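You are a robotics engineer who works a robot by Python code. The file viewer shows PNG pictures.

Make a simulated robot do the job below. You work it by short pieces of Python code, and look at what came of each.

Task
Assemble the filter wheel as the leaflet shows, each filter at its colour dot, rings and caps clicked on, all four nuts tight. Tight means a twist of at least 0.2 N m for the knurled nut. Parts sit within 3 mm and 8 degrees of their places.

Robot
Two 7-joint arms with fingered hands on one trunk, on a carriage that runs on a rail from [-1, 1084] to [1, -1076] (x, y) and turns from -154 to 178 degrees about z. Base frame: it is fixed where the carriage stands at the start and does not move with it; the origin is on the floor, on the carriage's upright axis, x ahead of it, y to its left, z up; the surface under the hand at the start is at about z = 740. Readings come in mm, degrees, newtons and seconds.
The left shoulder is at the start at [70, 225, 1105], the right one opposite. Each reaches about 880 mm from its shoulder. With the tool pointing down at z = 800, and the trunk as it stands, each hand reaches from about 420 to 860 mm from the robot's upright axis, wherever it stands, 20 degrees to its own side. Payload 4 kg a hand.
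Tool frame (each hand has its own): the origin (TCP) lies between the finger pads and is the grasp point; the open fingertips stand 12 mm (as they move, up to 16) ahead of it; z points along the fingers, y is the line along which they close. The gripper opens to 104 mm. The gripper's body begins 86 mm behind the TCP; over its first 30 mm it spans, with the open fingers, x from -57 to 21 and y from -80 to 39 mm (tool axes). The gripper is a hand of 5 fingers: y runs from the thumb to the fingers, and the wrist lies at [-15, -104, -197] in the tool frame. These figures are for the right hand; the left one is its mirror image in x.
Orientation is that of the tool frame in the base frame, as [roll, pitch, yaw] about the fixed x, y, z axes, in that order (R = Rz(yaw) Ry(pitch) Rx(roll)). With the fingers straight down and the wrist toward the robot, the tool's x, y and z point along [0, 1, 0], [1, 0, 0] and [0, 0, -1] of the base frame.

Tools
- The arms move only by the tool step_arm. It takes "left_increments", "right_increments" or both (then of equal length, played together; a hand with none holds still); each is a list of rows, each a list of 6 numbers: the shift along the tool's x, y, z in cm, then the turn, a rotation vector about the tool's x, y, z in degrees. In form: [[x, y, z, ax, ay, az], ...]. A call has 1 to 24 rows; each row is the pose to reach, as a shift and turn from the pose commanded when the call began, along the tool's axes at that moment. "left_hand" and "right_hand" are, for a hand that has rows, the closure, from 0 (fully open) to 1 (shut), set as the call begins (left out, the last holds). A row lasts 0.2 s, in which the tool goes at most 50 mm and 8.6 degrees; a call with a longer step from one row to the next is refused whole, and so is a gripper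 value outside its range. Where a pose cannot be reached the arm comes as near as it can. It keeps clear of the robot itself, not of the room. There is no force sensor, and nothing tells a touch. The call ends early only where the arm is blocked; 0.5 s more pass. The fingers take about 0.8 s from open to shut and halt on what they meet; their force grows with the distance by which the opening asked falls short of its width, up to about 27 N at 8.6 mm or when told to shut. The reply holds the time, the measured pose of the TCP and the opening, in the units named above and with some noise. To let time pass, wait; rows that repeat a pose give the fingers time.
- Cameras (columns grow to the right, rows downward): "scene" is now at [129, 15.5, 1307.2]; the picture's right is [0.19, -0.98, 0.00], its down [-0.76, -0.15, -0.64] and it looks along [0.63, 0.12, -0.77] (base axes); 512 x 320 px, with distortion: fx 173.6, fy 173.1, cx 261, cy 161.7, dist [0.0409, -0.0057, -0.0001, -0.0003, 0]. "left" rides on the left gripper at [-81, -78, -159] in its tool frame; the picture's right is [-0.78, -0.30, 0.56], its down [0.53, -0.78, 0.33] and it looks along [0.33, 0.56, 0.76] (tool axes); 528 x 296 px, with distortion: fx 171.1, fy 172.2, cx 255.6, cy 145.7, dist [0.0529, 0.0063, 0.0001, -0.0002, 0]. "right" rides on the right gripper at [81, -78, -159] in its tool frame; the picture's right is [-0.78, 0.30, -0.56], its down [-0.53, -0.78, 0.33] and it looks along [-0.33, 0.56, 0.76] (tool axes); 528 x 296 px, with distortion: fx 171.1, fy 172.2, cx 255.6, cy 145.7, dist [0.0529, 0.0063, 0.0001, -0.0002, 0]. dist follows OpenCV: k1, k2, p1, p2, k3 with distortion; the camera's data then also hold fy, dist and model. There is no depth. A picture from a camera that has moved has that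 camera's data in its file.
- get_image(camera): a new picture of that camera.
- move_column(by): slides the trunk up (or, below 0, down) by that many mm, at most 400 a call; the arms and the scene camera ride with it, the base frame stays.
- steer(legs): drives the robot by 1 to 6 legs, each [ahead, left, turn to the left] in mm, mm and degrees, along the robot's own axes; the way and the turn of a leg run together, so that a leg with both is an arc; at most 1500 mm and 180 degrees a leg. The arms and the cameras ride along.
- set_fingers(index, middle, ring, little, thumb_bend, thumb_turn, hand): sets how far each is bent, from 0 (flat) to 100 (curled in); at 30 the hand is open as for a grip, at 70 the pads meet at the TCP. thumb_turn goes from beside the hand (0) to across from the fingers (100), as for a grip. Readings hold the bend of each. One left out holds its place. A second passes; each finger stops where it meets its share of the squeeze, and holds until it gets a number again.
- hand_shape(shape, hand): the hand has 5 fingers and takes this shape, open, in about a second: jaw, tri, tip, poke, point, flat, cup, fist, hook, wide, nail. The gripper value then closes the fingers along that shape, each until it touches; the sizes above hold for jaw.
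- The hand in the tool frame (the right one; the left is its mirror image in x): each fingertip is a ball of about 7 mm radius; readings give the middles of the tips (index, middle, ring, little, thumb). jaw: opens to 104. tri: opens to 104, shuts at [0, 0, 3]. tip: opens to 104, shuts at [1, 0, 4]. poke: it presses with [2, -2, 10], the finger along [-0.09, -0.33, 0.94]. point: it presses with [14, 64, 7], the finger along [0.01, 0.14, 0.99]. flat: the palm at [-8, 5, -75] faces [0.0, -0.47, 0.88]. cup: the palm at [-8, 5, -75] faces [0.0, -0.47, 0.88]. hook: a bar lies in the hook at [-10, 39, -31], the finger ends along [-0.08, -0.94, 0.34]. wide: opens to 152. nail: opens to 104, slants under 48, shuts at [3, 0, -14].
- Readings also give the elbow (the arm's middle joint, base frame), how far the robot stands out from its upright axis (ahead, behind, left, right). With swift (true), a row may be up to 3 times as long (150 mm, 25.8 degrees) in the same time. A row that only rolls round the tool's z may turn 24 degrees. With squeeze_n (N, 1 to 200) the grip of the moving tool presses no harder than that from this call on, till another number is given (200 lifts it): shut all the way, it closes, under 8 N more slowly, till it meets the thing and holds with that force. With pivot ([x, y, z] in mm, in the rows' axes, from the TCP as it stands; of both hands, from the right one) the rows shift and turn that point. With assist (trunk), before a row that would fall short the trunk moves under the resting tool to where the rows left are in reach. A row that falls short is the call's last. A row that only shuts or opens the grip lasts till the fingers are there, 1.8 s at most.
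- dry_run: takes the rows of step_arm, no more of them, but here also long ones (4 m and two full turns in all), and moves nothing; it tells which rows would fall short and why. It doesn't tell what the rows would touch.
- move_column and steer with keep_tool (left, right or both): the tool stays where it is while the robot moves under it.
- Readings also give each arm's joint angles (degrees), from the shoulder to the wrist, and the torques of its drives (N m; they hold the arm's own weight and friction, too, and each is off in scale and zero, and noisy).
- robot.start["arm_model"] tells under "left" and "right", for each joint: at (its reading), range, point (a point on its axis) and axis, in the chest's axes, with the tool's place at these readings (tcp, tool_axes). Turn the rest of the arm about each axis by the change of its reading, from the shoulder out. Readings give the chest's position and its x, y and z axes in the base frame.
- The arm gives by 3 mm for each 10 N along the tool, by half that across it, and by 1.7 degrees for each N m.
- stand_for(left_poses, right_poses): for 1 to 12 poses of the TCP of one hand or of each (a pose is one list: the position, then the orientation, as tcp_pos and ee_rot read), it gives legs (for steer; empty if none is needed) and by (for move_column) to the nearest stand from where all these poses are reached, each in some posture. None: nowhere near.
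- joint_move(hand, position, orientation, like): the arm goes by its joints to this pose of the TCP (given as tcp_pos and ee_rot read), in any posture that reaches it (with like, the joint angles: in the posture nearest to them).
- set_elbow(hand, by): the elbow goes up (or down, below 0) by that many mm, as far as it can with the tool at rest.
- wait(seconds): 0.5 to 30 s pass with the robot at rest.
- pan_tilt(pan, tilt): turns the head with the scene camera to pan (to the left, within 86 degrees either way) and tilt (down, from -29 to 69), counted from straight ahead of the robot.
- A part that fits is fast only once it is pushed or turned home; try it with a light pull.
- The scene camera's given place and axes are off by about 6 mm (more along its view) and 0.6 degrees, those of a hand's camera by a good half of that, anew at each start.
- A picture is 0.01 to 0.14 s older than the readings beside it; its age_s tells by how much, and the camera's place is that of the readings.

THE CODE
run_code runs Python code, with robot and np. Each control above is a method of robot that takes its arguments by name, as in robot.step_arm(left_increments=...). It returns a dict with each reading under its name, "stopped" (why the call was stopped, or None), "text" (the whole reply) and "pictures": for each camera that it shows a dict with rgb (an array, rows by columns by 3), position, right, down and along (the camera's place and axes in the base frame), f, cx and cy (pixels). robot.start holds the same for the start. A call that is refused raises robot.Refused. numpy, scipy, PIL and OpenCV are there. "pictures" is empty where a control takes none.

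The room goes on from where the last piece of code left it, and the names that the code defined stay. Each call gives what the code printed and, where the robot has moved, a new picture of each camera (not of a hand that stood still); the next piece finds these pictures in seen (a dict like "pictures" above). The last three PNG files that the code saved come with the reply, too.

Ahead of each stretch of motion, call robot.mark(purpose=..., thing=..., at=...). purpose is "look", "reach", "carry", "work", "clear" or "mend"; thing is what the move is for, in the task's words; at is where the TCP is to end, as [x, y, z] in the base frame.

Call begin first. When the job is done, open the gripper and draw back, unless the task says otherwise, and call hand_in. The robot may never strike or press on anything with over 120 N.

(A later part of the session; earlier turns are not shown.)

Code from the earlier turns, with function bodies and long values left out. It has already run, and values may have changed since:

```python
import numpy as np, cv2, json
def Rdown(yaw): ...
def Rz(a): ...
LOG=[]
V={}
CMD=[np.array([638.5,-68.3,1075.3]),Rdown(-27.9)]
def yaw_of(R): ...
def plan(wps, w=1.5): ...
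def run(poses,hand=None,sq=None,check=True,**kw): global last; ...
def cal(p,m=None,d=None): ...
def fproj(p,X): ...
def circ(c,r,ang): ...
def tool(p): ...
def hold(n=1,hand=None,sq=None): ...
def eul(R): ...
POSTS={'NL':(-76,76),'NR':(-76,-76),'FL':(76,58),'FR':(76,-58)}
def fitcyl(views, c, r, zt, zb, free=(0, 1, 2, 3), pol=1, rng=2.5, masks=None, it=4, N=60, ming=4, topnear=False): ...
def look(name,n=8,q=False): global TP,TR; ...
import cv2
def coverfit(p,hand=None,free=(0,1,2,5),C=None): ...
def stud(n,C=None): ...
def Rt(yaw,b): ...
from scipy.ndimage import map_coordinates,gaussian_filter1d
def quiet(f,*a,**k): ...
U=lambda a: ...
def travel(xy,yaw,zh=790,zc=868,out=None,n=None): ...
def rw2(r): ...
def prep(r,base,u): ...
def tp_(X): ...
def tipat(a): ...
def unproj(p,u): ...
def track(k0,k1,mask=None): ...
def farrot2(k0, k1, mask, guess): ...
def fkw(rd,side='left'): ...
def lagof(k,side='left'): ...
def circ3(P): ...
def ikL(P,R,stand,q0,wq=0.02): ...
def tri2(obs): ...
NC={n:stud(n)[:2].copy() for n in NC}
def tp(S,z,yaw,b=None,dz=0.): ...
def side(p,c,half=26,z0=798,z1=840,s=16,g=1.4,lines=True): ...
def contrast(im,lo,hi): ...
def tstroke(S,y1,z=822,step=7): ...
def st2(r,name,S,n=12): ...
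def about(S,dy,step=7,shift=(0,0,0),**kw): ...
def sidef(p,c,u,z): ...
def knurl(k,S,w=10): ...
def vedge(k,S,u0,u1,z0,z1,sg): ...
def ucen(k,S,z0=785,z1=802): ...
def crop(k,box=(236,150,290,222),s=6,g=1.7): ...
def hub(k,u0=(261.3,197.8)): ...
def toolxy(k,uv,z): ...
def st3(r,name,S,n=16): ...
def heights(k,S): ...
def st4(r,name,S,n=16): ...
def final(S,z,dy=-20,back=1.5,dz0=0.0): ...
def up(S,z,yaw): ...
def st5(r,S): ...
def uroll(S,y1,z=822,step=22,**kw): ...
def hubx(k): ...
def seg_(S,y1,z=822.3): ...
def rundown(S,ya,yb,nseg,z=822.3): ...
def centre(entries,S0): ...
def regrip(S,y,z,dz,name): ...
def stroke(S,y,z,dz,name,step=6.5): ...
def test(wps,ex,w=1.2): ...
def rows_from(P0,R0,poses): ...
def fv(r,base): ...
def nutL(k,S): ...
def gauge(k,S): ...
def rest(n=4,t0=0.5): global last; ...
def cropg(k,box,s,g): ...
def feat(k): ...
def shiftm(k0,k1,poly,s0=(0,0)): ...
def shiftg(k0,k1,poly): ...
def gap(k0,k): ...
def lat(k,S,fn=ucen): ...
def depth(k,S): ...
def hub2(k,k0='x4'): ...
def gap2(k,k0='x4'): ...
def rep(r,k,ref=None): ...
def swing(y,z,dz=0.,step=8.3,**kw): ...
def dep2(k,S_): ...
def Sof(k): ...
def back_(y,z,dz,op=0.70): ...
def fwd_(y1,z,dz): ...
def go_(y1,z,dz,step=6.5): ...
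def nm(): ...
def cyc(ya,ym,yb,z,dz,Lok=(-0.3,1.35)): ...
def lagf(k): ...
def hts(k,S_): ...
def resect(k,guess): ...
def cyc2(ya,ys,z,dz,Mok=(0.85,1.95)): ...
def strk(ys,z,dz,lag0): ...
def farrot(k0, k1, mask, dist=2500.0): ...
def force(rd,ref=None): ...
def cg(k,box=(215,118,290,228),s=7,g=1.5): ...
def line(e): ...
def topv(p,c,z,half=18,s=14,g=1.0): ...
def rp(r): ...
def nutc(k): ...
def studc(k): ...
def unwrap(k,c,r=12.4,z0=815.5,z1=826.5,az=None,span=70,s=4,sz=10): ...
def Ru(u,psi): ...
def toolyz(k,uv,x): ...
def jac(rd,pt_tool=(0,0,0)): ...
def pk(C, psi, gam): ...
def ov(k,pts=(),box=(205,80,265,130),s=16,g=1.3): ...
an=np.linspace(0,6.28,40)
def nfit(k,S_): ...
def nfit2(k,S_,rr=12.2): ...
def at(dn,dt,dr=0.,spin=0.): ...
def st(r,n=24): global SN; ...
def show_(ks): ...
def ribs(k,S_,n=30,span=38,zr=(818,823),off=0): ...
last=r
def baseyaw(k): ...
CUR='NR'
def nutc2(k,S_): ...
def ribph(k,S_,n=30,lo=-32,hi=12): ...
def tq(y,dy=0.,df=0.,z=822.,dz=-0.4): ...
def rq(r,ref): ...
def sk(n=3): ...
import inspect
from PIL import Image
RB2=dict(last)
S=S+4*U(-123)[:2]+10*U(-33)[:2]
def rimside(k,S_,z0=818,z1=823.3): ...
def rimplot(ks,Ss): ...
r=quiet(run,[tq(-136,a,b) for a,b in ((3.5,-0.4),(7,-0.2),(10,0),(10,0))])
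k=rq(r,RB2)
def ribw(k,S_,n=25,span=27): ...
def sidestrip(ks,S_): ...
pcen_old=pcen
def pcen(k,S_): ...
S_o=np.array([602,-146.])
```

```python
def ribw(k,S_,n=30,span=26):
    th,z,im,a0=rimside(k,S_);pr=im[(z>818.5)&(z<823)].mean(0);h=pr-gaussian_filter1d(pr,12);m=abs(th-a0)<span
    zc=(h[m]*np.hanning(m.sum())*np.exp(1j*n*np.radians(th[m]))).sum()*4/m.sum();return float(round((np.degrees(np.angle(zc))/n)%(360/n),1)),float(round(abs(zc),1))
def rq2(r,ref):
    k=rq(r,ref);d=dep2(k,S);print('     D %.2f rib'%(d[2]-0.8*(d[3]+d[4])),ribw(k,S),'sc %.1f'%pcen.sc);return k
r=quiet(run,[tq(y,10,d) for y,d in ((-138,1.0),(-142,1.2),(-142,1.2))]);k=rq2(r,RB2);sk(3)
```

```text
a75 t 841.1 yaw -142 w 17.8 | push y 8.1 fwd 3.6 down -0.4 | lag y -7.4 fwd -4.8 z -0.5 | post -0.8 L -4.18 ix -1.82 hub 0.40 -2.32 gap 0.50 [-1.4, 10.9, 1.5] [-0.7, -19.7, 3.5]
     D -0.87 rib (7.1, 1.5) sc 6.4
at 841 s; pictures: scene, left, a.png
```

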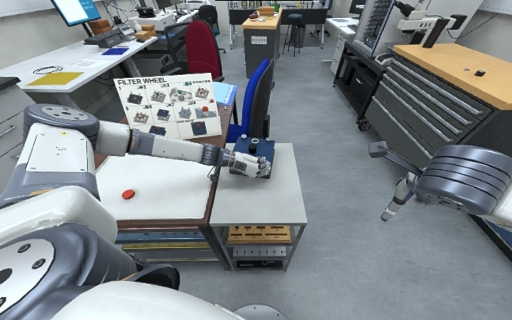

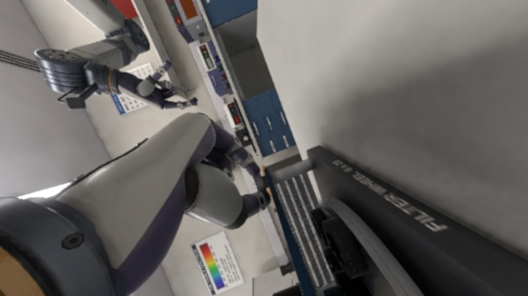

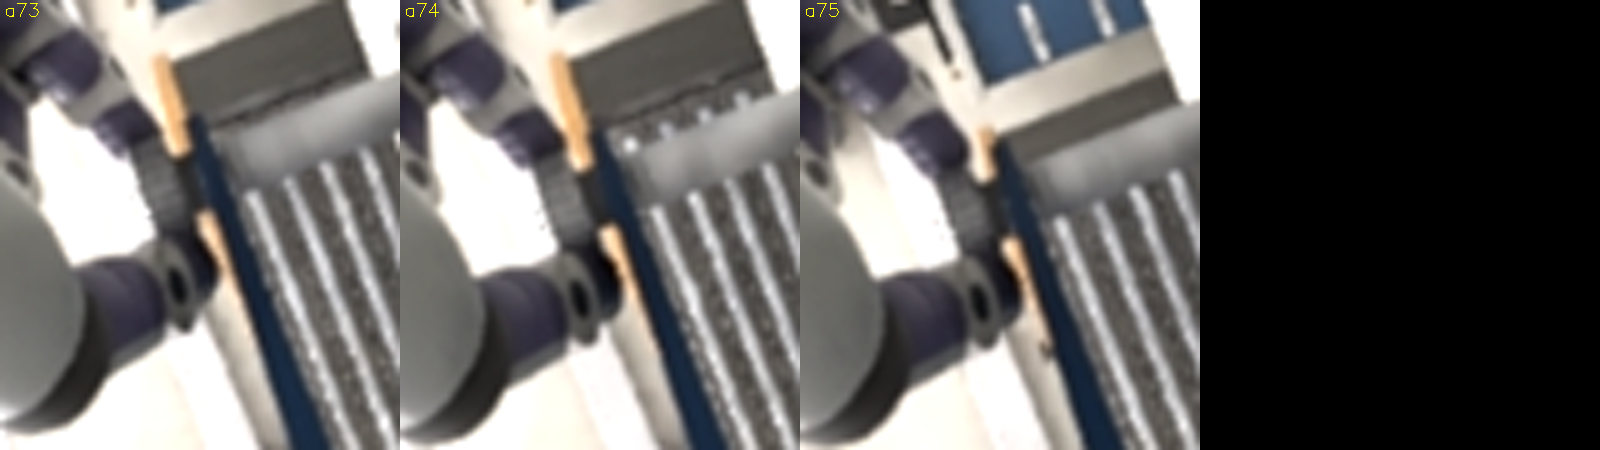

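```python
robot.mark(purpose='clear',thing='near-right knurled nut',at=CMD[0].round().tolist())
r=quiet(run,[tq(-142,a,b) for a,b in ((5,0),(1,-1),(0,-1),(0,-1))],0.68);k=rq2(r,RB2)
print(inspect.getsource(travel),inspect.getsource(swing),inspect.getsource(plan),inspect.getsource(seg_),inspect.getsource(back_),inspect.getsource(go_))
for i in list(range(270,300))+list(range(399,403)):
    l=LOG[i];r=l['r'];c=l['cmd'];print(i,'t%.0f'%r['time_s'],r['left_shape'],c[0].round(0),'yaw %.0f tilt %.0f w %.1f'%(yaw_of(c[1]),np.degrees(np.arccos(min(1,-c[1][2,2]))),r['left_gripper_width']),r['robot x, y, heading'],np.round(r['left_joint angles']).astype(int))
```

```text
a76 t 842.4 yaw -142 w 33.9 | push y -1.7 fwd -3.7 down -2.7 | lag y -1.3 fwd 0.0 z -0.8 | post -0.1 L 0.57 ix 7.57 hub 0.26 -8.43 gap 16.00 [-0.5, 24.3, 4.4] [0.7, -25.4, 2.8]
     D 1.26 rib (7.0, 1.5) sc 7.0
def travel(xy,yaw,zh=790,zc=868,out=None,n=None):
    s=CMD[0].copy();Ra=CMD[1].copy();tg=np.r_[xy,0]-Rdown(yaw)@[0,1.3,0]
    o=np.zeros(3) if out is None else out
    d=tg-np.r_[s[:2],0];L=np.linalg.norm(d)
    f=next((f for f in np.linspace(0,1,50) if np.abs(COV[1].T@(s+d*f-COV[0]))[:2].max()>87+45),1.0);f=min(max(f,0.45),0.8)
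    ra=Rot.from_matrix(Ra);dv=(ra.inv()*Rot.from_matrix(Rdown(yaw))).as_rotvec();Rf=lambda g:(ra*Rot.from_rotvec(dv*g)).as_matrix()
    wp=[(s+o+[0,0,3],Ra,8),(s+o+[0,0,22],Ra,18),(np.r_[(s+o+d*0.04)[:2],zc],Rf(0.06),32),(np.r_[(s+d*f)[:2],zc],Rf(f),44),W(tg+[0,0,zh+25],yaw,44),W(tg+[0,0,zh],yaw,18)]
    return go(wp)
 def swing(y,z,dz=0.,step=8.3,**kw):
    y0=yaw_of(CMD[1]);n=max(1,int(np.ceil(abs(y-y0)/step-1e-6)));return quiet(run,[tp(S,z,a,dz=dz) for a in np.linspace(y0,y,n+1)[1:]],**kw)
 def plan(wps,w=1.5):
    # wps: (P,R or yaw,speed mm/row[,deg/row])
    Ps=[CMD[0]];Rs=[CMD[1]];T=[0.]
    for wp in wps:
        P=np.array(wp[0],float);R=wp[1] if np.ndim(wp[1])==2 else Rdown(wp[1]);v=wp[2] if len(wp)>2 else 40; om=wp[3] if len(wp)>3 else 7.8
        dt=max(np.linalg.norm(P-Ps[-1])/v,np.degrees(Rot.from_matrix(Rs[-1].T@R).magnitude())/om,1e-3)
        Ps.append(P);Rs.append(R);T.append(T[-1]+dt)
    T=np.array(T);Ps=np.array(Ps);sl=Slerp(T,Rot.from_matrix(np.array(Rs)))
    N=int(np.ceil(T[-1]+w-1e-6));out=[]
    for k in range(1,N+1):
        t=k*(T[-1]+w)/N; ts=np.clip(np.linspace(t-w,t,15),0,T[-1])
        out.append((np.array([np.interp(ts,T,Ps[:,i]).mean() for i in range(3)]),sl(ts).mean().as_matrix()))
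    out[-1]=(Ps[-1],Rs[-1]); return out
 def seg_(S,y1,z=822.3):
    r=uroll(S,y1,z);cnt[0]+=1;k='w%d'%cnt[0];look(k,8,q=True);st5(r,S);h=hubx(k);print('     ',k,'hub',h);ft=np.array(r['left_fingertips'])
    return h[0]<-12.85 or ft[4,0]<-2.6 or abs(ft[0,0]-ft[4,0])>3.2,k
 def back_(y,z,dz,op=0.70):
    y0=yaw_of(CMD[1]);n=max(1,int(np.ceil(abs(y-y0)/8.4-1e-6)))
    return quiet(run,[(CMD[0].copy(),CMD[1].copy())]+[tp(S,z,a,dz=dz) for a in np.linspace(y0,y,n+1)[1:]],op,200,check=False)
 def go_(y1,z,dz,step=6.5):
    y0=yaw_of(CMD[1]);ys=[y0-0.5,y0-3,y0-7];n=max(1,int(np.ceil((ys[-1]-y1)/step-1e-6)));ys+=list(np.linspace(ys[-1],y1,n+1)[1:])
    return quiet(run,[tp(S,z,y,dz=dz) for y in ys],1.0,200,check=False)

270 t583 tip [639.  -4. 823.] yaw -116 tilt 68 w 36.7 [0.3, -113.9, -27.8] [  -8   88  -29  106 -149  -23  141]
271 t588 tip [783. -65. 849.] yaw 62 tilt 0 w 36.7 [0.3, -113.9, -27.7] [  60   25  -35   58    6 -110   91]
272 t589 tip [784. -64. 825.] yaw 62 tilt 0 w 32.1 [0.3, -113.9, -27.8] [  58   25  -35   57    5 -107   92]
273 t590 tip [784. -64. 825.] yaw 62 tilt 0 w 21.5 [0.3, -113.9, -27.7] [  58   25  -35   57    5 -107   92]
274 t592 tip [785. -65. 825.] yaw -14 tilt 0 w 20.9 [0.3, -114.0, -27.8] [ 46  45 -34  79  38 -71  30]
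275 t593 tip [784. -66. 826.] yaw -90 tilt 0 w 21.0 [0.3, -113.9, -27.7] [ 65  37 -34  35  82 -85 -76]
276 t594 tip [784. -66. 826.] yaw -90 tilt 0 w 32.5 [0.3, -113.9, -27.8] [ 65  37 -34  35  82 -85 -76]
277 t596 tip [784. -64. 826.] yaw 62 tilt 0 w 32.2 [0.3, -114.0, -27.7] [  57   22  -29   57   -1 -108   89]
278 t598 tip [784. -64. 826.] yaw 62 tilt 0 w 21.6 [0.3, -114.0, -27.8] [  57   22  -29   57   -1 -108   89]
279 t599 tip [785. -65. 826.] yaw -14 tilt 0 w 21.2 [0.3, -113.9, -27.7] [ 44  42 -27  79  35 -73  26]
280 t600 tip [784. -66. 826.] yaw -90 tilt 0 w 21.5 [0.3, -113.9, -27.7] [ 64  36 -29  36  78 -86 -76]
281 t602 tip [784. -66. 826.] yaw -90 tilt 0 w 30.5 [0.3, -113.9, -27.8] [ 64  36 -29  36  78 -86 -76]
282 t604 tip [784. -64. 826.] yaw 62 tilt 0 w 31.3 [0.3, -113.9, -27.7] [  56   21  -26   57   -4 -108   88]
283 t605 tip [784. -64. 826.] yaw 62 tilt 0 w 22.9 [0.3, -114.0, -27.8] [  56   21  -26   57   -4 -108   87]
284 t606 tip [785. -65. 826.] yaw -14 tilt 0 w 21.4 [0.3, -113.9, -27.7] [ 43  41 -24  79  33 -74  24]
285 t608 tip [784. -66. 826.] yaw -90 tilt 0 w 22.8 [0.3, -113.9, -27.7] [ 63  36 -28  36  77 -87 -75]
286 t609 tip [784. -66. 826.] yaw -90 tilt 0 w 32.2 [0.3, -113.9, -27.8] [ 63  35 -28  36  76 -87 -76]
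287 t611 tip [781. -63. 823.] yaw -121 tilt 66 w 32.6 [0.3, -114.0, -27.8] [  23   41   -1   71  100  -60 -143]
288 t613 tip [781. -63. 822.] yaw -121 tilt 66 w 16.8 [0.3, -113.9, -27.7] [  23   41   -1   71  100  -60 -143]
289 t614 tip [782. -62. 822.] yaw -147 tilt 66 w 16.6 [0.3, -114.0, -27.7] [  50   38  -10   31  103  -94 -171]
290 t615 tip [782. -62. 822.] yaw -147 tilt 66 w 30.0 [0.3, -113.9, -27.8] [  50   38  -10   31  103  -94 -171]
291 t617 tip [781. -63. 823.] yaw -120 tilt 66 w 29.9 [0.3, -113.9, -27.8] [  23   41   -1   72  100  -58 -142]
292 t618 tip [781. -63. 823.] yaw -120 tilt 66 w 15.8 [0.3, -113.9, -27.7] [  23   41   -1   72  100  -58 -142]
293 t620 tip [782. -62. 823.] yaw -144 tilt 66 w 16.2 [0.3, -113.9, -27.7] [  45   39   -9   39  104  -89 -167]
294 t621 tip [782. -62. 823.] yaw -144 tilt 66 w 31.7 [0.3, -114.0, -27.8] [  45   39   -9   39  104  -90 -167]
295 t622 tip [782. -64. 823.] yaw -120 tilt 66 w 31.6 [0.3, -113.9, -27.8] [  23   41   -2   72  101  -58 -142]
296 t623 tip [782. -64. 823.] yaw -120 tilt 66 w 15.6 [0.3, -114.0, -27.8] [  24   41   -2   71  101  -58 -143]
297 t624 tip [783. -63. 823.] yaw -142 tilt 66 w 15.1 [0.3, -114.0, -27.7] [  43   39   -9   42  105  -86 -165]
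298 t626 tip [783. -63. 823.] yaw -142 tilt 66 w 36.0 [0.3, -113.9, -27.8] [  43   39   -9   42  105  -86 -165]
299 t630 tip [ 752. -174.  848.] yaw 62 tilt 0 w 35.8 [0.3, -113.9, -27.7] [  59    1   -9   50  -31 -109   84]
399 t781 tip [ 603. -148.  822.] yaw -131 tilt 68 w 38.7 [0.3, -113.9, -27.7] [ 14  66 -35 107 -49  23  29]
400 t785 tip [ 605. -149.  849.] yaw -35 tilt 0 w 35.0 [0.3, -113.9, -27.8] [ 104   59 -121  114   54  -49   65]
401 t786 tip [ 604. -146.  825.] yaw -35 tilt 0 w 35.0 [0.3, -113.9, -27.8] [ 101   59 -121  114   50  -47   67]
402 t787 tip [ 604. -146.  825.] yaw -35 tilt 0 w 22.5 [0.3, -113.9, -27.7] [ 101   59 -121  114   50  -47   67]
at 842 s; pictures: scene, left
```

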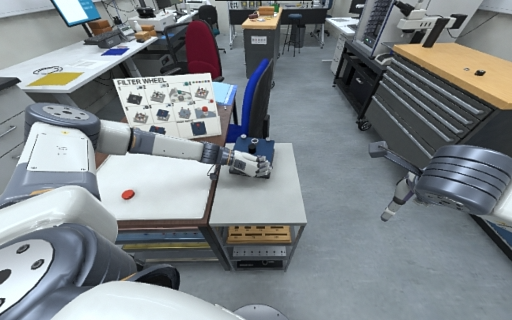

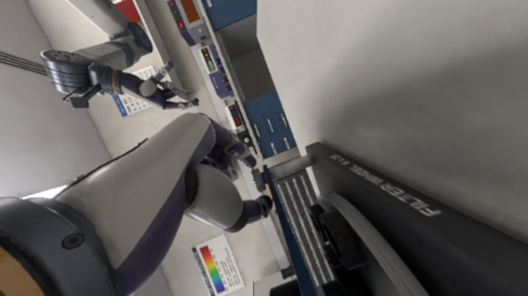

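```python
ks=[k for k in V if isinstance(V[k],dict) and 'read' in V[k] and 'cmd' in V[k] and 'left_fingertips' in V[k]['read'] and V[k]['read']['time_s']>540]
for k in ks:
    c=V[k]['cmd'];tilt=np.degrees(np.arccos(min(1,-c[1][2,2])))
    if tilt<60 or c[0][2]>826:continue
    T,R_=tool(V[k]);s_=(T+R_@[-0.2,0,3.6])[:2];n=min(NC,key=lambda n:np.linalg.norm(NC[n]-s_))
    if np.linalg.norm(NC[n]-s_)>20 or np.linalg.norm(T-c[0])>12:continue
    try:
        cc,w=pcen(k,s_);sc=pcen.sc
        top=vedge(k,s_,cc-5,cc+5,822.5,828,1);cb=vedge(k,s_,cc-4.5,cc+4.5,802.5,808,-1);hb=vedge(k,s_,cc-4,cc+4,814,819,1)
        print(n,k,'t%.0f yaw %.0f w %.0f sc %.1f c %.1f top-cb %.2f hb-cb %.2f top %.2f'%(V[k]['read']['time_s'],yaw_of(c[1]),V[k]['read']['left_gripper_width'],sc,cc,top[0]-cb[0],hb[0]-cb[0],top[0]),ribw(k,s_))
    except Exception as e:print(k,e)
```

```text
7 w 17 sc 2.0 c 1.2 top-cb 18.78 hb-cb 10.43 top 824.43 (6.8, 1.4)
FL x4o t617 yaw -120 w 30 sc 3.4 c 0.6 top-cb 19.75 hb-cb 11.13 top 823.37 (8.6, 2.7)
FL x4 t618 yaw -120 w 16 sc 3.6 c 1.5 top-cb 19.89 hb-cb 11.26 top 824.43 (8.5, 1.5)
FL x5 t620 yaw -144 w 16 sc 4.0 c 2.0 top-cb 19.34 hb-cb 10.45 top 825.13 (6.2, 0.8)
FL x6o t622 yaw -120 w 32 sc 2.4 c 1.4 top-cb 20.06 hb-cb 11.21 top 824.62 (9.2, 1.0)
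FL x6 t623 yaw -120 w 16 sc 2.0 c 2.1 top-cb 20.03 hb-cb 11.04 top 824.48 (7.3, 1.1)
FL x7 t624 yaw -142 w 15 sc 1.2 c 4.0 top-cb 19.76 hb-cb 11.45 top 825.48 (3.9, 0.2)
FL x8 t626 yaw -142 w 36 sc 3.6 c 1.7 top-cb 19.51 hb-cb 11.05 top 824.49 (5.3, 0.5)
FR z1 t663 yaw -11 w 34 sc 9.6 c 2.5 top-cb 19.54 hb-cb 11.03 top 824.86 (8.1, 0.2)
FR z2 t663 yaw -11 w 34 sc 9.4 c -0.3 top-cb 19.41 hb-cb 11.05 top 823.96 (1.0, 0.6)
FR z3 t665 yaw -11 w 23 sc 8.4 c 0.1 top-cb 19.29 hb-cb 11.05 top 825.29 (8.8, 0.2)
FR z4 t666 yaw -11 w 22 sc 5.5 c 0.1 top-cb 18.55 hb-cb 9.25 top 823.90 (3.7, 0.6)
FR z7 t668 yaw -11 w 27 sc 7.0 c 0.2 top-cb 19.12 hb-cb 10.80 top 823.38 (2.6, 2.0)
FR z8 t669 yaw -11 w 18 sc 9.3 c 1.2 top-cb 19.41 hb-cb 11.68 top 823.66 (4.3, 0.8)
FR z9 t670 yaw -11 w 18 sc 2.9 c 0.9 top-cb 18.40 hb-cb 10.30 top 823.30 (1.9, 2.7)
FR za0 t670 yaw -11 w 18 sc 4.9 c 0.9 top-cb 18.21 hb-cb 11.28 top 824.22 (3.0, 1.2)
FR za1 t671 yaw -11 w 18 sc 4.7 c 0.9 top-cb 18.31 hb-cb 9.26 top 824.24 (3.4, 1.2)
FR za3 t678 yaw -36 w 37 sc 1.8 c -4.2 top-cb 19.30 hb-cb 10.93 top 824.85 (10.0, 1.0)
FR zc t679 yaw -36 w 30 sc 0.3 c -2.7 top-cb 19.47 hb-cb 10.78 top 825.06 (4.7, 0.2)
FR zd t680 yaw -36 w 15 sc 0.2 c -0.9 top-cb 19.07 hb-cb 10.39 top 824.89 (1.1, 0.7)
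FR ze t682 yaw -36 w 34 sc 0.2 c -1.3 top-cb 19.40 hb-cb 11.29 top 824.42 (2.9, 1.6)
FR zf t682 yaw -36 w 34 sc 0.2 c 1.1 top-cb 19.73 hb-cb 10.96 top 824.32 (6.4, 1.3)
FR zg t684 yaw -36 w 16 sc 0.2 c -0.3 top-cb 19.13 hb-cb 10.36 top 825.37 (3.0, 0.5)
FR zh t685 yaw -36 w 37 sc 0.2 c 1.4 top-cb 19.97 hb-cb 11.09 top 824.71 (8.3, 1.2)
FR zi t687 yaw -36 w 20 sc 0.3 c 2.7 top-cb 20.73 hb-cb 11.53 top 826.01 (3.2, 0.7)
FR zj t688 yaw -36 w 15 sc 0.3 c 6.6 top-cb 21.45 hb-cb 12.05 top 827.24 (6.0, 0.1)
FR zk t690 yaw -36 w 32 sc 0.3 c 1.7 top-cb 20.75 hb-cb 11.78 top 824.80 (6.9, 0.5)
FR za4 t691 yaw -10 w 31 sc 7.8 c 0.8 top-cb 19.83 hb-cb 11.18 top 825.42 (11.3, 0.2)
FR za5 t692 yaw -10 w 20 sc 8.6 c 1.3 top-cb 19.95 hb-cb 10.92 top 825.24 (5.9, 0.4)
FR zb1 t694 yaw -30 w 17 sc 1.6 c 2.0 top-cb 20.39 hb-cb 10.99 top 825.82 (8.0, 0.7)
FR zb2 t696 yaw -10 w 32 sc 7.4 c 0.5 top-cb 19.64 hb-cb 11.28 top 825.43 (4.9, 0.5)
FR zb3 t697 yaw -10 w 21 sc 7.7 c 0.2 top-cb 20.00 hb-cb 11.11 top 824.69 (6.3, 0.5)
FR zb4 t699 yaw -28 w 17 sc 0.6 c 0.2 top-cb 19.81 hb-cb 10.97 top 825.55 (3.8, 0.4)
FR zb5 t700 yaw -52 w 17 sc 0.1 c 1.0 top-cb 20.73 hb-cb 11.96 top 824.63 (3.7, 0.3)
FR zb5b t700 yaw -52 w 17 sc 0.1 c 1.0 top-cb 20.73 hb-cb 11.96 top 824.63 (3.8, 0.3)
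FR zb6 t702 yaw -10 w 33 sc 7.6 c 0.6 top-cb 19.44 hb-cb 10.59 top 824.22 (5.9, 1.0)
FR zb7 t705 yaw -30 w 18 sc 1.3 c -1.7 top-cb 19.23 hb-cb 10.40 top 824.64 (0.0, 0.3)
FR zb8 t708 yaw -10 w 24 sc 8.3 c 0.9 top-cb 19.58 hb-cb 10.69 top 824.93 (9.9, 0.5)
FR zb9 t709 yaw -30 w 19 sc 1.1 c 0.3 top-cb 19.85 hb-cb 10.83 top 824.82 (6.0, 0.8)
FR zc1 t710 yaw -52 w 19 sc 0.1 c 1.4 top-cb 20.54 hb-cb 11.86 top 825.10 (6.4, 0.7)
FR a1 t714 yaw -10 w 23 sc 6.3 c 0.2 top-cb 19.44 hb-cb 10.59 top 824.60 (6.6, 0.3)
FR a2 t715 yaw -30 w 18 sc 1.2 c -0.3 top-cb 19.65 hb-cb 10.66 top 824.04 (9.6, 1.0)
FR a3 t716 yaw -52 w 18 sc 0.1 c 0.6 top-cb 20.32 hb-cb 11.68 top 824.34 (7.4, 0.8)
FR a4 t720 yaw -10 w 20 sc 7.3 c 0.1 top-cb 19.24 hb-cb 10.38 top 824.31 (8.6, 0.4)
FR a5 t721 yaw -30 w 15 sc 0.6 c -0.5 top-cb 19.17 hb-cb 10.35 top 824.16 (4.9, 0.6)
FR a6 t722 yaw -44 w 15 sc 0.1 c -0.3 top-cb 19.41 hb-cb 10.78 top 824.20 (1.7, 0.8)
FR a7 t725 yaw -10 w 17 sc 8.1 c 1.0 top-cb 19.08 hb-cb 10.42 top 824.27 (0.1, 0.4)
FR a8 t728 yaw -30 w 14 sc 0.6 c 0.8 top-cb 19.51 hb-cb 10.63 top 824.89 (9.7, 0.3)
FR a9 t729 yaw -52 w 14 sc 0.1 c 1.5 top-cb 20.12 hb-cb 11.31 top 824.03 (11.5, 0.2)
FR a9b t729 yaw -52 w 14 sc 0.1 c 1.5 top-cb 20.12 hb-cb 11.29 top 824.03 (0.1, 0.2)
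FR a10 t732 yaw -10 w 22 sc 7.9 c -0.1 top-cb 19.04 hb-cb 10.16 top 825.32 (9.4, 0.9)
FR a11 t734 yaw -30 w 17 sc 1.3 c 0.1 top-cb 19.12 hb-cb 10.59 top 824.96 (0.8, 0.2)
FR a12 t735 yaw -52 w 17 sc 0.1 c 1.4 top-cb 20.09 hb-cb 11.47 top 823.96 (7.4, 0.7)
FR a13 t738 yaw -10 w 20 sc 6.6 c 0.4 top-cb 19.13 hb-cb 10.47 top 824.03 (10.1, 0.3)
FR a14 t740 yaw -30 w 16 sc 0.7 c 1.3 top-cb 19.19 hb-cb 10.40 top 824.41 (11.7, 1.1)
FR a15 t741 yaw -42 w 17 sc 0.1 c -0.5 top-cb 18.94 hb-cb 10.37 top 824.32 (6.2, 0.7)
FR a16 t744 yaw -12 w 20 sc 7.3 c -0.2 top-cb 18.98 hb-cb 10.09 top 824.27 (1.1, 0.1)
FR a17 t746 yaw -32 w 15 sc 1.0 c -4.8 top-cb 18.47 hb-cb 13.81 top 823.32 (3.7, 0.3)
FR a18 t747 yaw -32 w 32 sc 0.8 c -1.2 top-cb 19.06 hb-cb 10.91 top 823.22 (0.5, 2.3)
NR a20 t751 yaw -52 w 31 sc 0.3 c 0.9 top-cb 21.27 hb-cb 12.49 top 825.08 (4.8, 0.3)
NR a21 t752 yaw -52 w 17 sc 0.5 c 0.6 top-cb 21.39 hb-cb 12.52 top 825.48 (1.4, 1.0)
NR a22 t754 yaw -97 w 16 sc 0.1 c 0.6 top-cb 19.04 hb-cb 10.22 top 825.52 (2.2, 1.2)
NR a23 t756 yaw -140 w 18 sc 6.9 c 0.6 top-cb 21.53 hb-cb 13.19 top 825.02 (9.9, 1.2)
NR a24 t761 yaw -54 w 22 sc 0.6 c -0.3 top-cb 18.71 hb-cb 10.28 top 825.53 (2.1, 0.8)
NR a25 t762 yaw -74 w 18 sc 0.6 c 0.6 top-cb 18.98 hb-cb 10.42 top 825.58 (9.5, 0.8)
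NR a26 t763 yaw -96 w 18 sc 0.4 c 0.7 top-cb 18.84 hb-cb 10.18 top 825.35 (10.9, 0.7)
NR a27 t764 yaw -118 w 18 sc 0.9 c 0.7 top-cb 18.45 hb-cb 10.03 top 824.56 (0.2, 1.4)
NR a28 t765 yaw -140 w 18 sc 5.8 c 0.7 top-cb 18.22 hb-cb 9.59 top 825.39 (2.9, 1.3)
NR a29 t770 yaw -54 w 24 sc 0.5 c -0.1 top-cb 18.91 hb-cb 10.23 top 824.69 (7.4, 0.8)
NR a30 t772 yaw -80 w 19 sc 2.0 c 0.8 top-cb 18.48 hb-cb 10.12 top 824.75 (0.9, 0.8)
NR a31 t773 yaw -110 w 18 sc 1.3 c -0.0 top-cb 18.36 hb-cb 10.18 top 823.92 (4.7, 0.8)
NR a32 t776 yaw -96 w 18 sc 0.2 c 1.9 top-cb 18.92 hb-cb 10.09 top 824.80 (5.1, 0.9)
NR a33 t778 yaw -112 w 15 sc 0.5 c 2.8 top-cb 19.07 hb-cb 10.35 top 825.36 (9.1, 1.1)
NR a34 t779 yaw -131 w 12 sc 2.5 c 5.5 top-cb 19.27 hb-cb 10.59 top 825.51 (11.5, 0.2)
NR a35 t781 yaw -131 w 39 sc 4.3 c 2.8 top-cb 19.14 hb-cb 10.63 top 826.15 (10.1, 0.7)
NR a58 t818 yaw -122 w 35 sc 6.0 c 0.1 top-cb 18.42 hb-cb 10.47 top 824.85 (2.4, 2.1)
NR a59 t819 yaw -122 w 18 sc 5.6 c 1.3 top-cb 18.60 hb-cb 10.27 top 824.90 (3.5, 1.0)
NR a60 t821 yaw -122 w 17 sc 7.0 c 0.5 top-cb 21.22 hb-cb 12.49 top 825.99 (2.8, 1.3)
NR a61 t821 yaw -122 w 17 sc 4.8 c -1.5 top-cb 21.43 hb-cb 13.19 top 824.59 (3.2, 1.0)
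NR a62 t823 yaw -131 w 17 sc 6.0 c 0.1 top-cb 22.32 hb-cb 13.69 top 826.90 (1.5, 0.4)
NR a63 t825 yaw -117 w 33 sc 3.1 c 0.0 top-cb 18.53 hb-cb 10.39 top 825.38 (2.8, 1.6)
NR a64 t826 yaw -117 w 19 sc 3.8 c -0.0 top-cb 18.15 hb-cb 9.94 top 825.13 (3.1, 1.8)
NR a65 t828 yaw -123 w 15 sc 3.0 c -4.9 top-cb 18.15 hb-cb 10.23 top 823.85 (3.0, 1.2)
NR a66 t828 yaw -123 w 16 sc 6.8 c -3.1 top-cb 18.12 hb-cb 9.86 top 824.19 (3.4, 1.0)
NR a67 t830 yaw -123 w 14 sc 0.6 c 1.5 top-cb 20.10 hb-cb 15.22 top 823.34 (10.9, 2.0)
NR a68 t832 yaw -123 w 33 sc 5.5 c 1.2 top-cb 17.72 hb-cb 9.97 top 824.36 (8.8, 1.0)
NR a69 t834 yaw -123 w 20 sc 5.8 c 0.6 top-cb 17.79 hb-cb 10.53 top 824.40 (7.2, 0.5)
NR a70 t835 yaw -123 w 31 sc 5.7 c 1.1 top-cb 18.70 hb-cb 10.27 top 824.97 (8.1, 1.4)
NR a71 t837 yaw -123 w 22 sc 6.3 c 1.2 top-cb 21.07 hb-cb 12.43 top 825.18 (7.7, 1.5)
NR a72 t838 yaw -128 w 19 sc 5.4 c 1.8 top-cb 20.83 hb-cb 12.19 top 823.85 (7.3, 1.9)
NR a73 t839 yaw -136 w 19 sc 4.9 c 1.8 top-cb 18.38 hb-cb 9.87 top 824.43 (7.3, 1.7)
NR a74 t840 yaw -136 w 18 sc 6.7 c -1.4 top-cb 21.22 hb-cb 12.48 top 824.97 (7.5, 1.4)
NR a75 t841 yaw -142 w 18 sc 6.4 c -3.8 top-cb 18.15 hb-cb 9.58 top 824.60 (7.1, 1.6)
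NR a76 t842 yaw -142 w 34 sc 7.0 c 0.5 top-cb 18.59 hb-cb 9.85 top 824.19 (7.1, 1.8)
at 842 s; pictures: none, as the robot has not moved
```

```python
for k in ks:
    c=V[k]['cmd'];tilt=np.degrees(np.arccos(min(1,-c[1][2,2])))
    if tilt<60 or c[0][2]>826 or V[k]['read']['time_s']>616:continue
    T,R_=tool(V[k]);s_=(T+R_@[-0.2,0,3.6])[:2];n=min(NC,key=lambda n:np.linalg.norm(NC[n]-s_))
    if np.linalg.norm(NC[n]-s_)>20 or np.linalg.norm(T-c[0])>12:continue
    cc,w=pcen_old(k,s_)
    top=vedge(k,s_,cc-5,cc+5,822.5,828,1);cb=vedge(k,s_,cc-4.5,cc+4.5,802.5,808,-1);hb=vedge(k,s_,cc-4,cc+4,814,819,1)
    print(n,k,'t%.0f yaw %.0f w %.0f c %.1f top-cb %.2f hb-cb %.2f top %.2f'%(V[k]['read']['time_s'],yaw_of(c[1]),V[k]['read']['left_gripper_width'],cc,top[0]-cb[0],hb[0]-cb[0],top[0]),ribw(k,s_))
pc=pcen;pcen=pcen_old
Ng={'NR':S,'NL':np.array([641,-12.]),'FL':np.array([785,-62.]),'FR':np.array([759,-175.])}
for k in ['a70','a76']:resect(k,Ng)
pcen=pc
print(last['left_joint angles'],last['left_elbow'])
```

```text
NR t2 t543 yaw -55 w 31 c -0.0 top-cb 19.66 hb-cb 10.65 top 825.77 (8.3, 0.4)
NR t3 t543 yaw -55 w 33 c -0.0 top-cb 21.99 hb-cb 13.18 top 826.94 (7.8, 0.3)
NR t4 t545 yaw -55 w 17 c 0.5 top-cb 19.63 hb-cb 11.05 top 826.21 (8.4, 0.6)
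NR t5 t546 yaw -76 w 16 c 0.1 top-cb 19.47 hb-cb 10.55 top 825.24 (6.9, 0.8)
NR t6 t547 yaw -97 w 16 c -0.2 top-cb 19.41 hb-cb 10.57 top 826.35 (3.3, 0.9)
NR t7 t548 yaw -125 w 16 c 0.1 top-cb 19.18 hb-cb 11.03 top 825.50 (5.7, 1.5)
NR t8 t550 yaw -143 w 16 c -0.1 top-cb 19.53 hb-cb 10.47 top 826.05 (11.1, 1.2)
NR t9 t551 yaw -143 w 37 c 0.4 top-cb 19.54 hb-cb 10.60 top 826.37 (10.6, 1.4)
NR t10 t554 yaw -52 w 36 c 1.7 top-cb 19.51 hb-cb 10.62 top 826.18 (3.7, 0.4)
NR t11 t556 yaw -52 w 16 c 1.2 top-cb 21.78 hb-cb 12.94 top 825.92 (11.5, 0.5)
NR t12 t557 yaw -87 w 16 c 1.4 top-cb 19.45 hb-cb 10.59 top 826.33 (1.2, 1.4)
NR t13 t559 yaw -122 w 16 c 1.0 top-cb 19.29 hb-cb 10.35 top 825.81 (1.7, 1.2)
NR t14 t560 yaw -143 w 16 c 1.3 top-cb 19.42 hb-cb 10.55 top 826.63 (4.9, 1.0)
NR t15 t566 yaw -52 w 15 c 1.1 top-cb 21.33 hb-cb 12.47 top 825.86 (5.1, 0.5)
NR t16 t568 yaw -92 w 15 c 0.1 top-cb 19.26 hb-cb 10.56 top 825.23 (3.1, 1.5)
NR t17 t569 yaw -120 w 15 c 1.5 top-cb 19.07 hb-cb 10.56 top 824.94 (10.2, 1.6)
NR t18 t570 yaw -144 w 15 c 4.9 top-cb 19.09 hb-cb 10.49 top 826.44 (10.7, 0.4)
NR t19 t572 yaw -144 w 38 c 1.2 top-cb 18.99 hb-cb 9.86 top 825.98 (10.2, 1.1)
NL u1 t575 yaw -72 w 38 c 0.0 top-cb 20.82 hb-cb 12.51 top 824.29 (4.2, 0.9)
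NL u2 t577 yaw -72 w 19 c 0.2 top-cb 20.82 hb-cb 12.64 top 825.55 (2.8, 1.2)
NL u3 t578 yaw -96 w 16 c 3.3 top-cb 21.46 hb-cb 12.30 top 826.00 (10.8, 1.7)
NL u4 t579 yaw -96 w 32 c 0.9 top-cb 20.76 hb-cb 12.15 top 825.21 (0.3, 1.5)
NL u5 t580 yaw -96 w 16 c 0.8 top-cb 20.80 hb-cb 12.66 top 824.97 (0.5, 1.0)
NL u6 t582 yaw -116 w 15 c 2.7 top-cb 20.93 hb-cb 12.78 top 824.58 (7.2, 3.0)
NL u7 t583 yaw -116 w 37 c 1.3 top-cb 20.73 hb-cb 12.87 top 825.41 (10.0, 0.9)
FL x1 t611 yaw -121 w 33 c 0.5 top-cb 20.10 hb-cb 11.64 top 823.80 (11.7, 0.7)
FL x2 t613 yaw -121 w 17 c 0.6 top-cb 19.79 hb-cb 11.08 top 824.86 (0.4, 1.3)
FL x3 t614 yaw -147 w 17 c 1.4 top-cb 18.79 hb-cb 10.42 top 824.43 (6.8, 1.4)
a70 pose [ 698.9 -106.8  -12.8] sd for 0.3mm [0.4 0.2 0.1] {'NL': array([641.9, -16.7]), 'NR': array([ 608.4, -164.1]), 'FL': array([785.4, -68.1]), 'FR': array([ 759.8, -180.2])} cam-cmd [ 1.3 -0.2  0.2]
a76 pose [ 697.6 -104.9  -10.9] sd for 0.3mm [0.4 0.3 0.1] {'NL': array([637.6, -16.6]), 'NR': array([ 609. , -165.1]), 'FL': array([782.7, -63.3]), 'FR': array([ 760.8, -176.2])} cam-cmd [ 0.5  1.4 -0.9]
[87.0, 68.3, -123.8, 98.9, 19.0, 32.2, -26.9] [437.1, 261.9, 1102.9]
at 842 s; pictures: none, as the robot has not moved
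```

```python
NC['NR']=S.copy();COV=(np.array([695.2,-100.5,811.0]),Rz(-12));SF=stud('FL')[:2];print(SF)
P0_,R0_=CMD[0].copy(),CMD[1].copy()
wps=[(P0_+[0,0,10],R0_,10),(P0_+[0,0,30],Rt(-138,64),22),(np.array([640,-130,885.]),Rt(-85,35),40),(np.array([720,-85,885.]),Rt(-15,5),40),(up(SF,866,40)[0],Rdown(40),40),(up(SF,846,62)[0],Rdown(62),25)]
ps=plan(wps);print(len(ps))
sub=[ps[int(round(i))] for i in np.linspace(0,len(ps)-1,24)]
print(robot.dry_run(left_increments=rows_from(CMD[0],CMD[1],sub))['text'])
```

```text
[781.08 -60.58]
31
every row is in reach
left fingertips at the last pose, as now bent (base frame): [[793.0, -38.0, 845.0], [772.0, -59.0, 897.0], [757.0, -54.0, 907.0], [746.0, -49.0, 913.0], [770.0, -82.0, 846.0]]
at 842 s; pictures: scene
```

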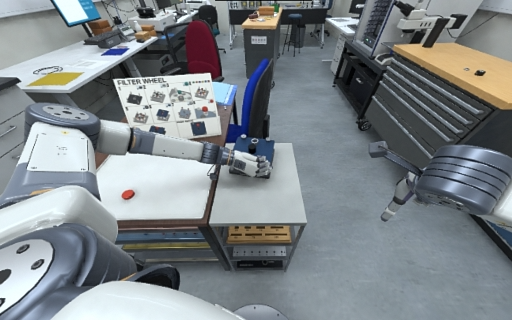

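```python
robot.mark(purpose='reach',thing='far-left knurled nut',at=ps[-1][0].round().tolist())
r=run(ps);k=nm();p=look(k,16)
P,R,info,e=coverfit(p);print(k,P.round(2),eul(R).round(2),info)
C_new=(P,R);print({n:stud(n,C_new)[:2].round(1) for n in POSTS})
x,info,e2=nutc2(k,stud('FL',C_new)[:2]);print(x,info)
```

```text
t 849.6 tcp [782.  -59.7 848.6] yaw 62.0 rot [-179.8, -0.1, 152.0] cmd [781.27 -59.78 849.4 ] w 33.9  
a77 true [782.34 -59.46 848.6 ] yaw 62.16 tilt [-0.2  -0.13] true-cmd [ 1.06  0.32 -0.8 ] dz 0.01
a77 [695.37 -96.61 810.46] [  0.     0.   -10.51] (75, 0.053)
{'NL': array([634.8,  -8.8]), 'NR': array([ 607.2, -157.5]), 'FL': array([780.2, -54.5]), 'FR': array([ 759.1, -167.5])}
[779.88 -53.25  12.2  824.3  816.8 ] (58, 0.13)
at 850 s; pictures: scene, left
```

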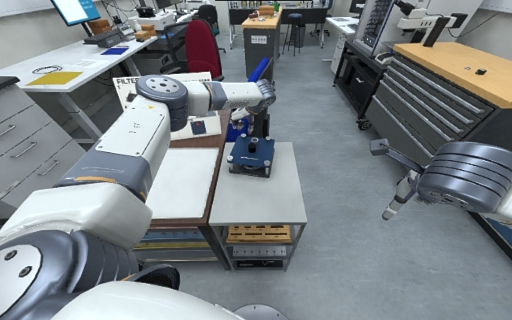

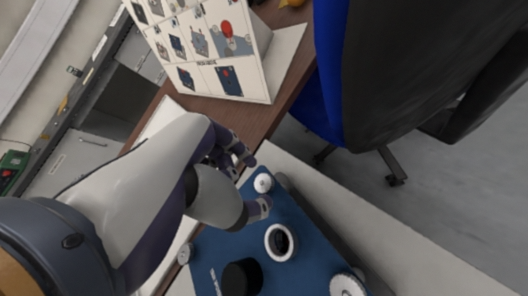

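```python
COV=C_new;S=np.array([779.2,-54.2]);NC['FL']=S.copy()
robot.mark(purpose='reach',thing='far-left knurled nut',at=up(S,822.3,62)[0].round().tolist())
r=quiet(run,[up(S,z,62) for z in (841,833,826,822.5)],0.70)
r=quiet(hold,1,0.84,10);k=rp(r)
ph=ribph(k,S);print(ph[:3],ph[4:]);Image.fromarray(ph[3]).save('a.png')
```

```text
a78 t 852.3 yaw   62 w 22.7 hub  0.50 -2.70 ix -0.98  1.83 F [-0.  -1.6  1.2] md -0.00 [-1.3, 16.2] [-0.6, -17.9]
(np.float64(3.440996998658807), np.float64(3.209332031273542), np.float64(-69.93824926840027)) (array([780.15, -53.06]), (36, 0.11))
at 852 s; pictures: scene, left, a.png
```

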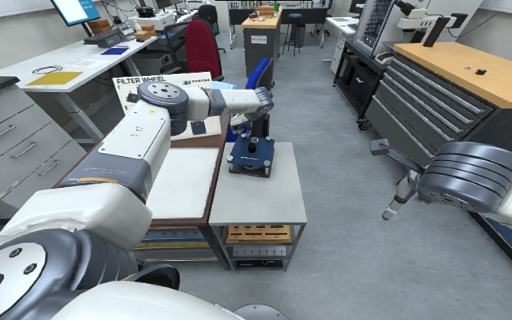

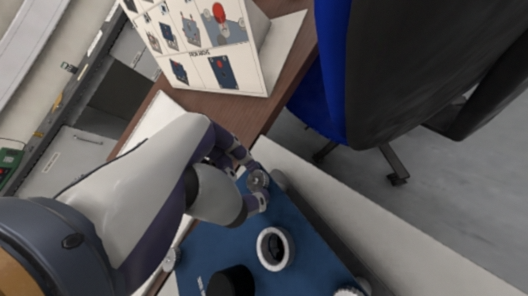

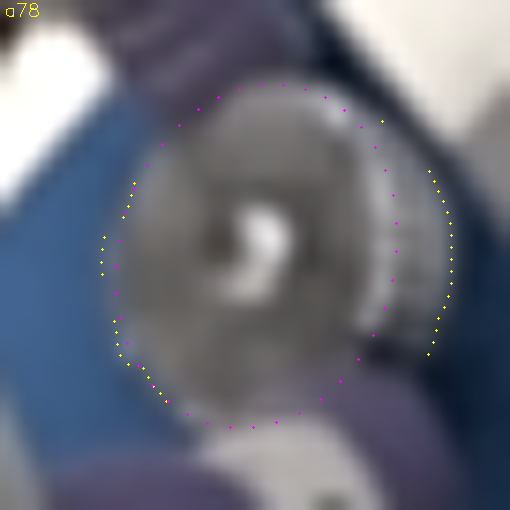

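```python
robot.mark(purpose='work',thing='far-left knurled nut',at=up(S,822.3,-88)[0].round().tolist())
PH=[ph[0]];YS=[62]
def useg(y,z=822.4,step=18,**kw):
    r=uroll(S,y,z,step,**kw);k=rp(r);ph=ribph(k,S);d=(ph[0]-PH[-1]+6)%12-6;ex=(y-YS[-1]+6)%12-6
    T,R_=tool(V[k]);print('   phase %.1f amp %.1f change %.1f (follow: %.1f)'%(ph[0],ph[1],d,ex),ph[4],'nut in tool',(R_.T@(np.r_[ph[4],822]-T))[:2].round(1));PH.append(ph[0]);YS.append(y);Image.fromarray(ph[3]).save('a.png');return k
k=useg(20)
```

```text
a79 t 853.6 yaw   20 w 22.1 hub -3.03 -1.14 ix  0.56  1.79 F [-3.7 -1.3 -0.3] md 0.08 [0.0, 17.1] [-4.8, -16.8]
   phase 6.9 amp 0.2 change 3.4 (follow: -6.0) [783.67 -49.84] nut in tool [4.6 5.3]
at 854 s; pictures: scene, left, a.png
```

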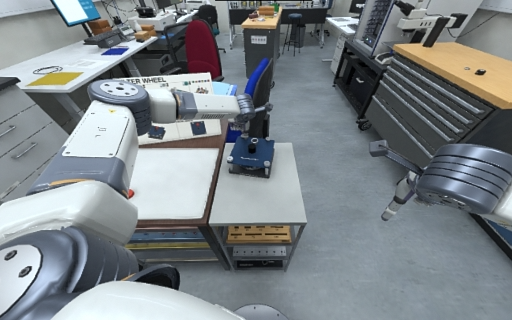

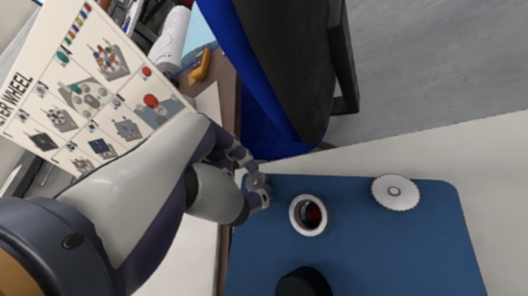

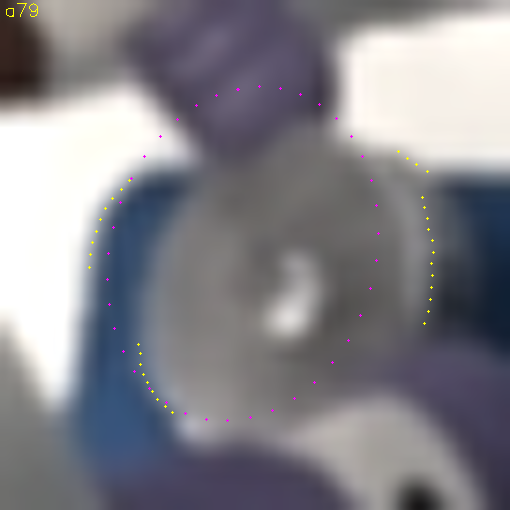

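```python
k='a79';p=cal(V[k]);T,R_=tool(V[k])
g=(T+R_@[-0.5,-0.5,3.4])[:2];print(g)
ims=[]
for kk,gg in (('a78',np.array([780.15,-53.06])),('a79',g)):
    p=cal(V[kk]);c=np.round(fproj(p,np.r_[gg,822][None])[0]).astype(int)
    ims.append(ov(kk,[(circ(np.r_[gg,824.3],12.2,an),(255,0,255)),(circ(np.r_[gg,816.8],12.2,an),(255,255,0))],box=(c[0]-22,c[1]-22,c[0]+22,c[1]+22),s=16,g=1.5))
Image.fromarray(np.concatenate(ims,1)).save('a.png')
```

```text
[780.01 -56.64]
at 854 s; pictures: a.png
```

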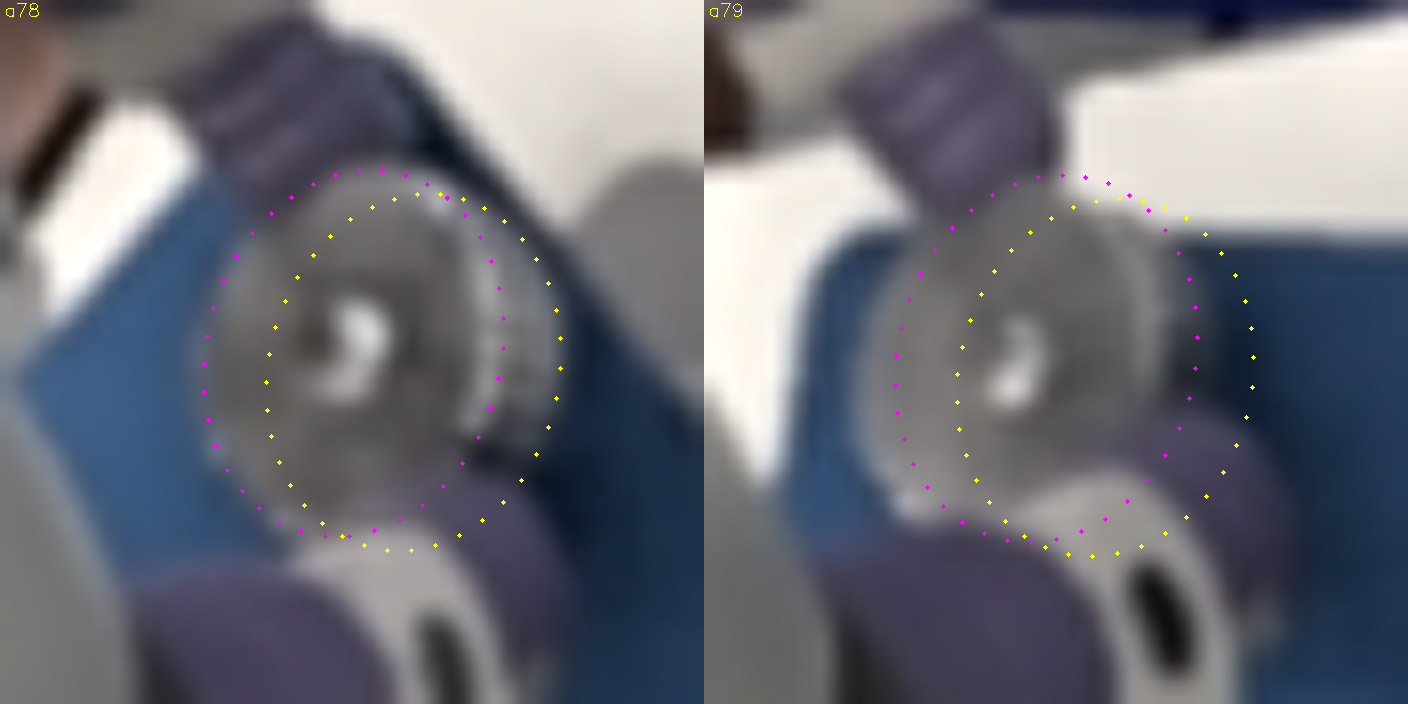

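```python
def nutc2(k,S_):
    p=cal(V[k]);T,R_=tool(V[k]);ft=np.array(V[k]['read']['left_fingertips']);m=np.zeros((296,528),np.uint8)
    for j,back in ((0,(0,9,-12)),(4,(0,-7,-20))):
        a=fproj(p,np.array([T+R_@ft[j],T+R_@(ft[j]+back)]));cv2.line(m,tuple(np.round(a[0]).astype(int)),tuple(np.round(a[1]).astype(int)),1,19)
    c0=NW.get(CUR,S_)
    x,info,e=fitcyl([p],c0,12.2,824.3,816.8,free=(0,1),pol=0,masks=[m>0],N=90,ming=6,rng=1.75);return x,info,np.concatenate(e)
NW={'FL':np.array([780.15,-53.06])};CUR='FL'
o=[]
for k in ('a78','a79'):
    ph=ribph(k,S);print(k,np.round(ph[:3],1),ph[4:]);o.append(ph[3])
    im,A,Z=unwrap(k,ph[4],span=70);o.append(np.dstack([cv2.resize(np.uint8(np.clip((im-30)*2,0,255)),(510,510))]*3))
Image.fromarray(np.concatenate(o,1)).resize((1600,400)).save('a.png')
```

```text
a78 [  3.5   3.2 -69.9] (array([780.12, -53.04]), (41, 0.15))
a79 [   9.3    1.  -111.1] (array([779.86, -53.25]), (32, 0.25))
at 854 s; pictures: a.png
```

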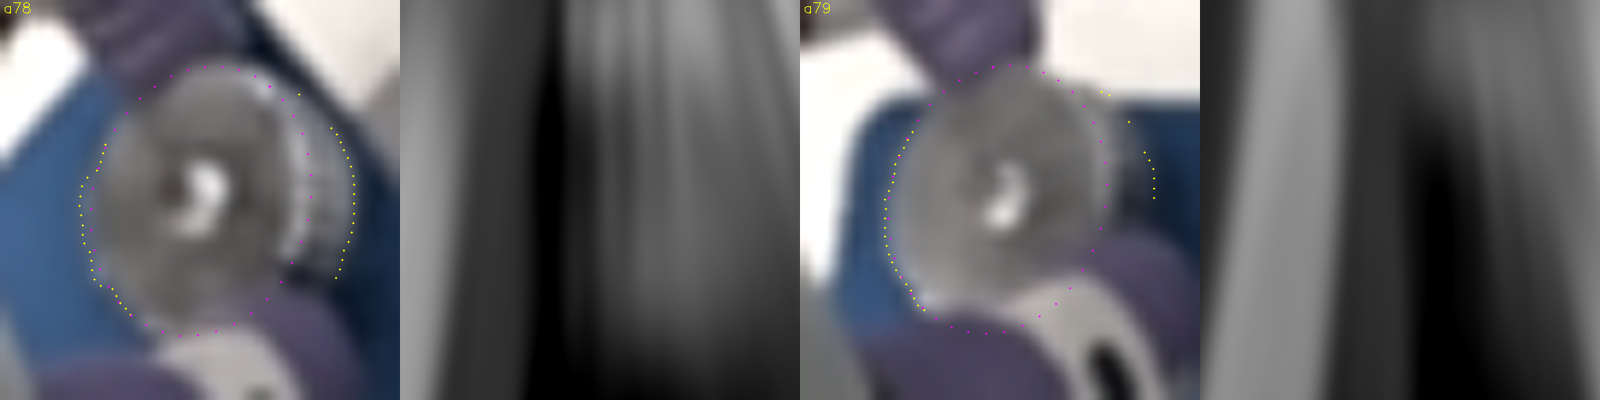

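```python
for k in ('a78','a79'):
    T,R_=tool(V[k]);print(k,(R_.T@(np.r_[NW['FL'],822]-T)).round(1),(T-V[k]['cmd'][0]).round(1),(np.array(V[k]['read']['left_tcp_pos'])-V[k]['cmd'][0]).round(1))
for b in (30,40,50):
  for y0 in (20,-10,-40):
    ps=[tp(S,822,y0,b=bb) for bb in np.linspace(0,b,4)[1:]]+[tp(S,822,y,b=b) for y in np.linspace(y0,-150,21)[1:]]
    t=robot.dry_run(left_increments=rows_from(CMD[0],CMD[1],ps))['text'];print(b,y0,t.split('\n')[0][:260])
```

```text
a78 [0.5 0.3 3.5] [ 1.1 -0.2 -0.4] [ 0.9 -0.6 -0.5]
a79 [2.8 0.9 4.1] [ 0.4 -2.3  0.3] [ 1.8 -2.1  1.2]
30 20 left hand would fall short: row 23 (row 23: the arm is stretched; short by 2.0 mm and 4.0 degrees; the last pose is in reach with the trunk moved by -100.0 mm; with assist the robot looks for a place from which the rows are in reach)
30 -10 left hand would fall short: row 23 (row 23: joint 4 at its end (1 is at the shoulder); short by 2.0 mm and 4.0 degrees; the last pose is in reach with the trunk moved by -100.0 mm; with assist the robot looks for a place from which the rows are in reach)
30 -40 left hand would fall short: row 23 (row 23: the arm is stretched; short by 1.0 mm and 4.0 degrees; the last pose is in reach with the trunk moved by -100.0 mm; with assist the robot looks for a place from which the rows are in reach)
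40 20 every row is in reach
40 -10 every row is in reach
40 -40 every row is in reach
50 20 every row is in reach
50 -10 every row is in reach
50 -40 every row is in reach
at 854 s; pictures: scene
```

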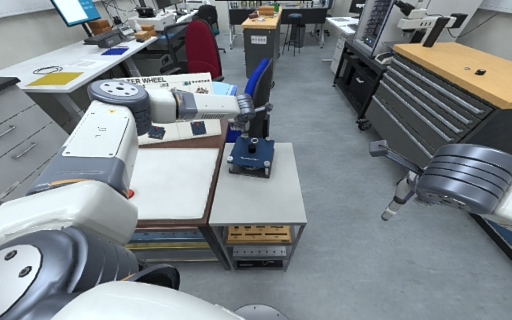

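```python
robot.mark(purpose='mend',thing='far-left knurled nut',at=up(S,822.6,20)[0].round().tolist())
S=S+0.8*U(110)[:2]+0.5*U(20)[:2]
r=quiet(run,[up(S,822.8,20)]*2,0.72);RB3=dict(r);k=rp(r);T,R_=tool(V[k]);x,info,e=nutc2(k,S);print('nut in tool',(R_.T@(np.r_[x[:2],822]-T)).round(1),x[:2],info,'true-cmd',(T-CMD[0]).round(1))
ph=ribph(k,S);print(np.round(ph[:3],1));Image.fromarray(ph[3]).save('a.png')
```

```text
a80 t 854.4 yaw   20 w 28.9 hub -3.27 -4.37 ix  0.47  4.61 F [ 0.2 -0.8  0.1] md 0.08 [0.5, 18.9] [-5.1, -20.1]
nut in tool [-1.2 -0.5  4.8] [779.86 -53.95] (26, 0.08) true-cmd [-0.1  0.2  0.6]
[   2.2    1.4 -112.1]
at 854 s; pictures: scene, left, a.png
```

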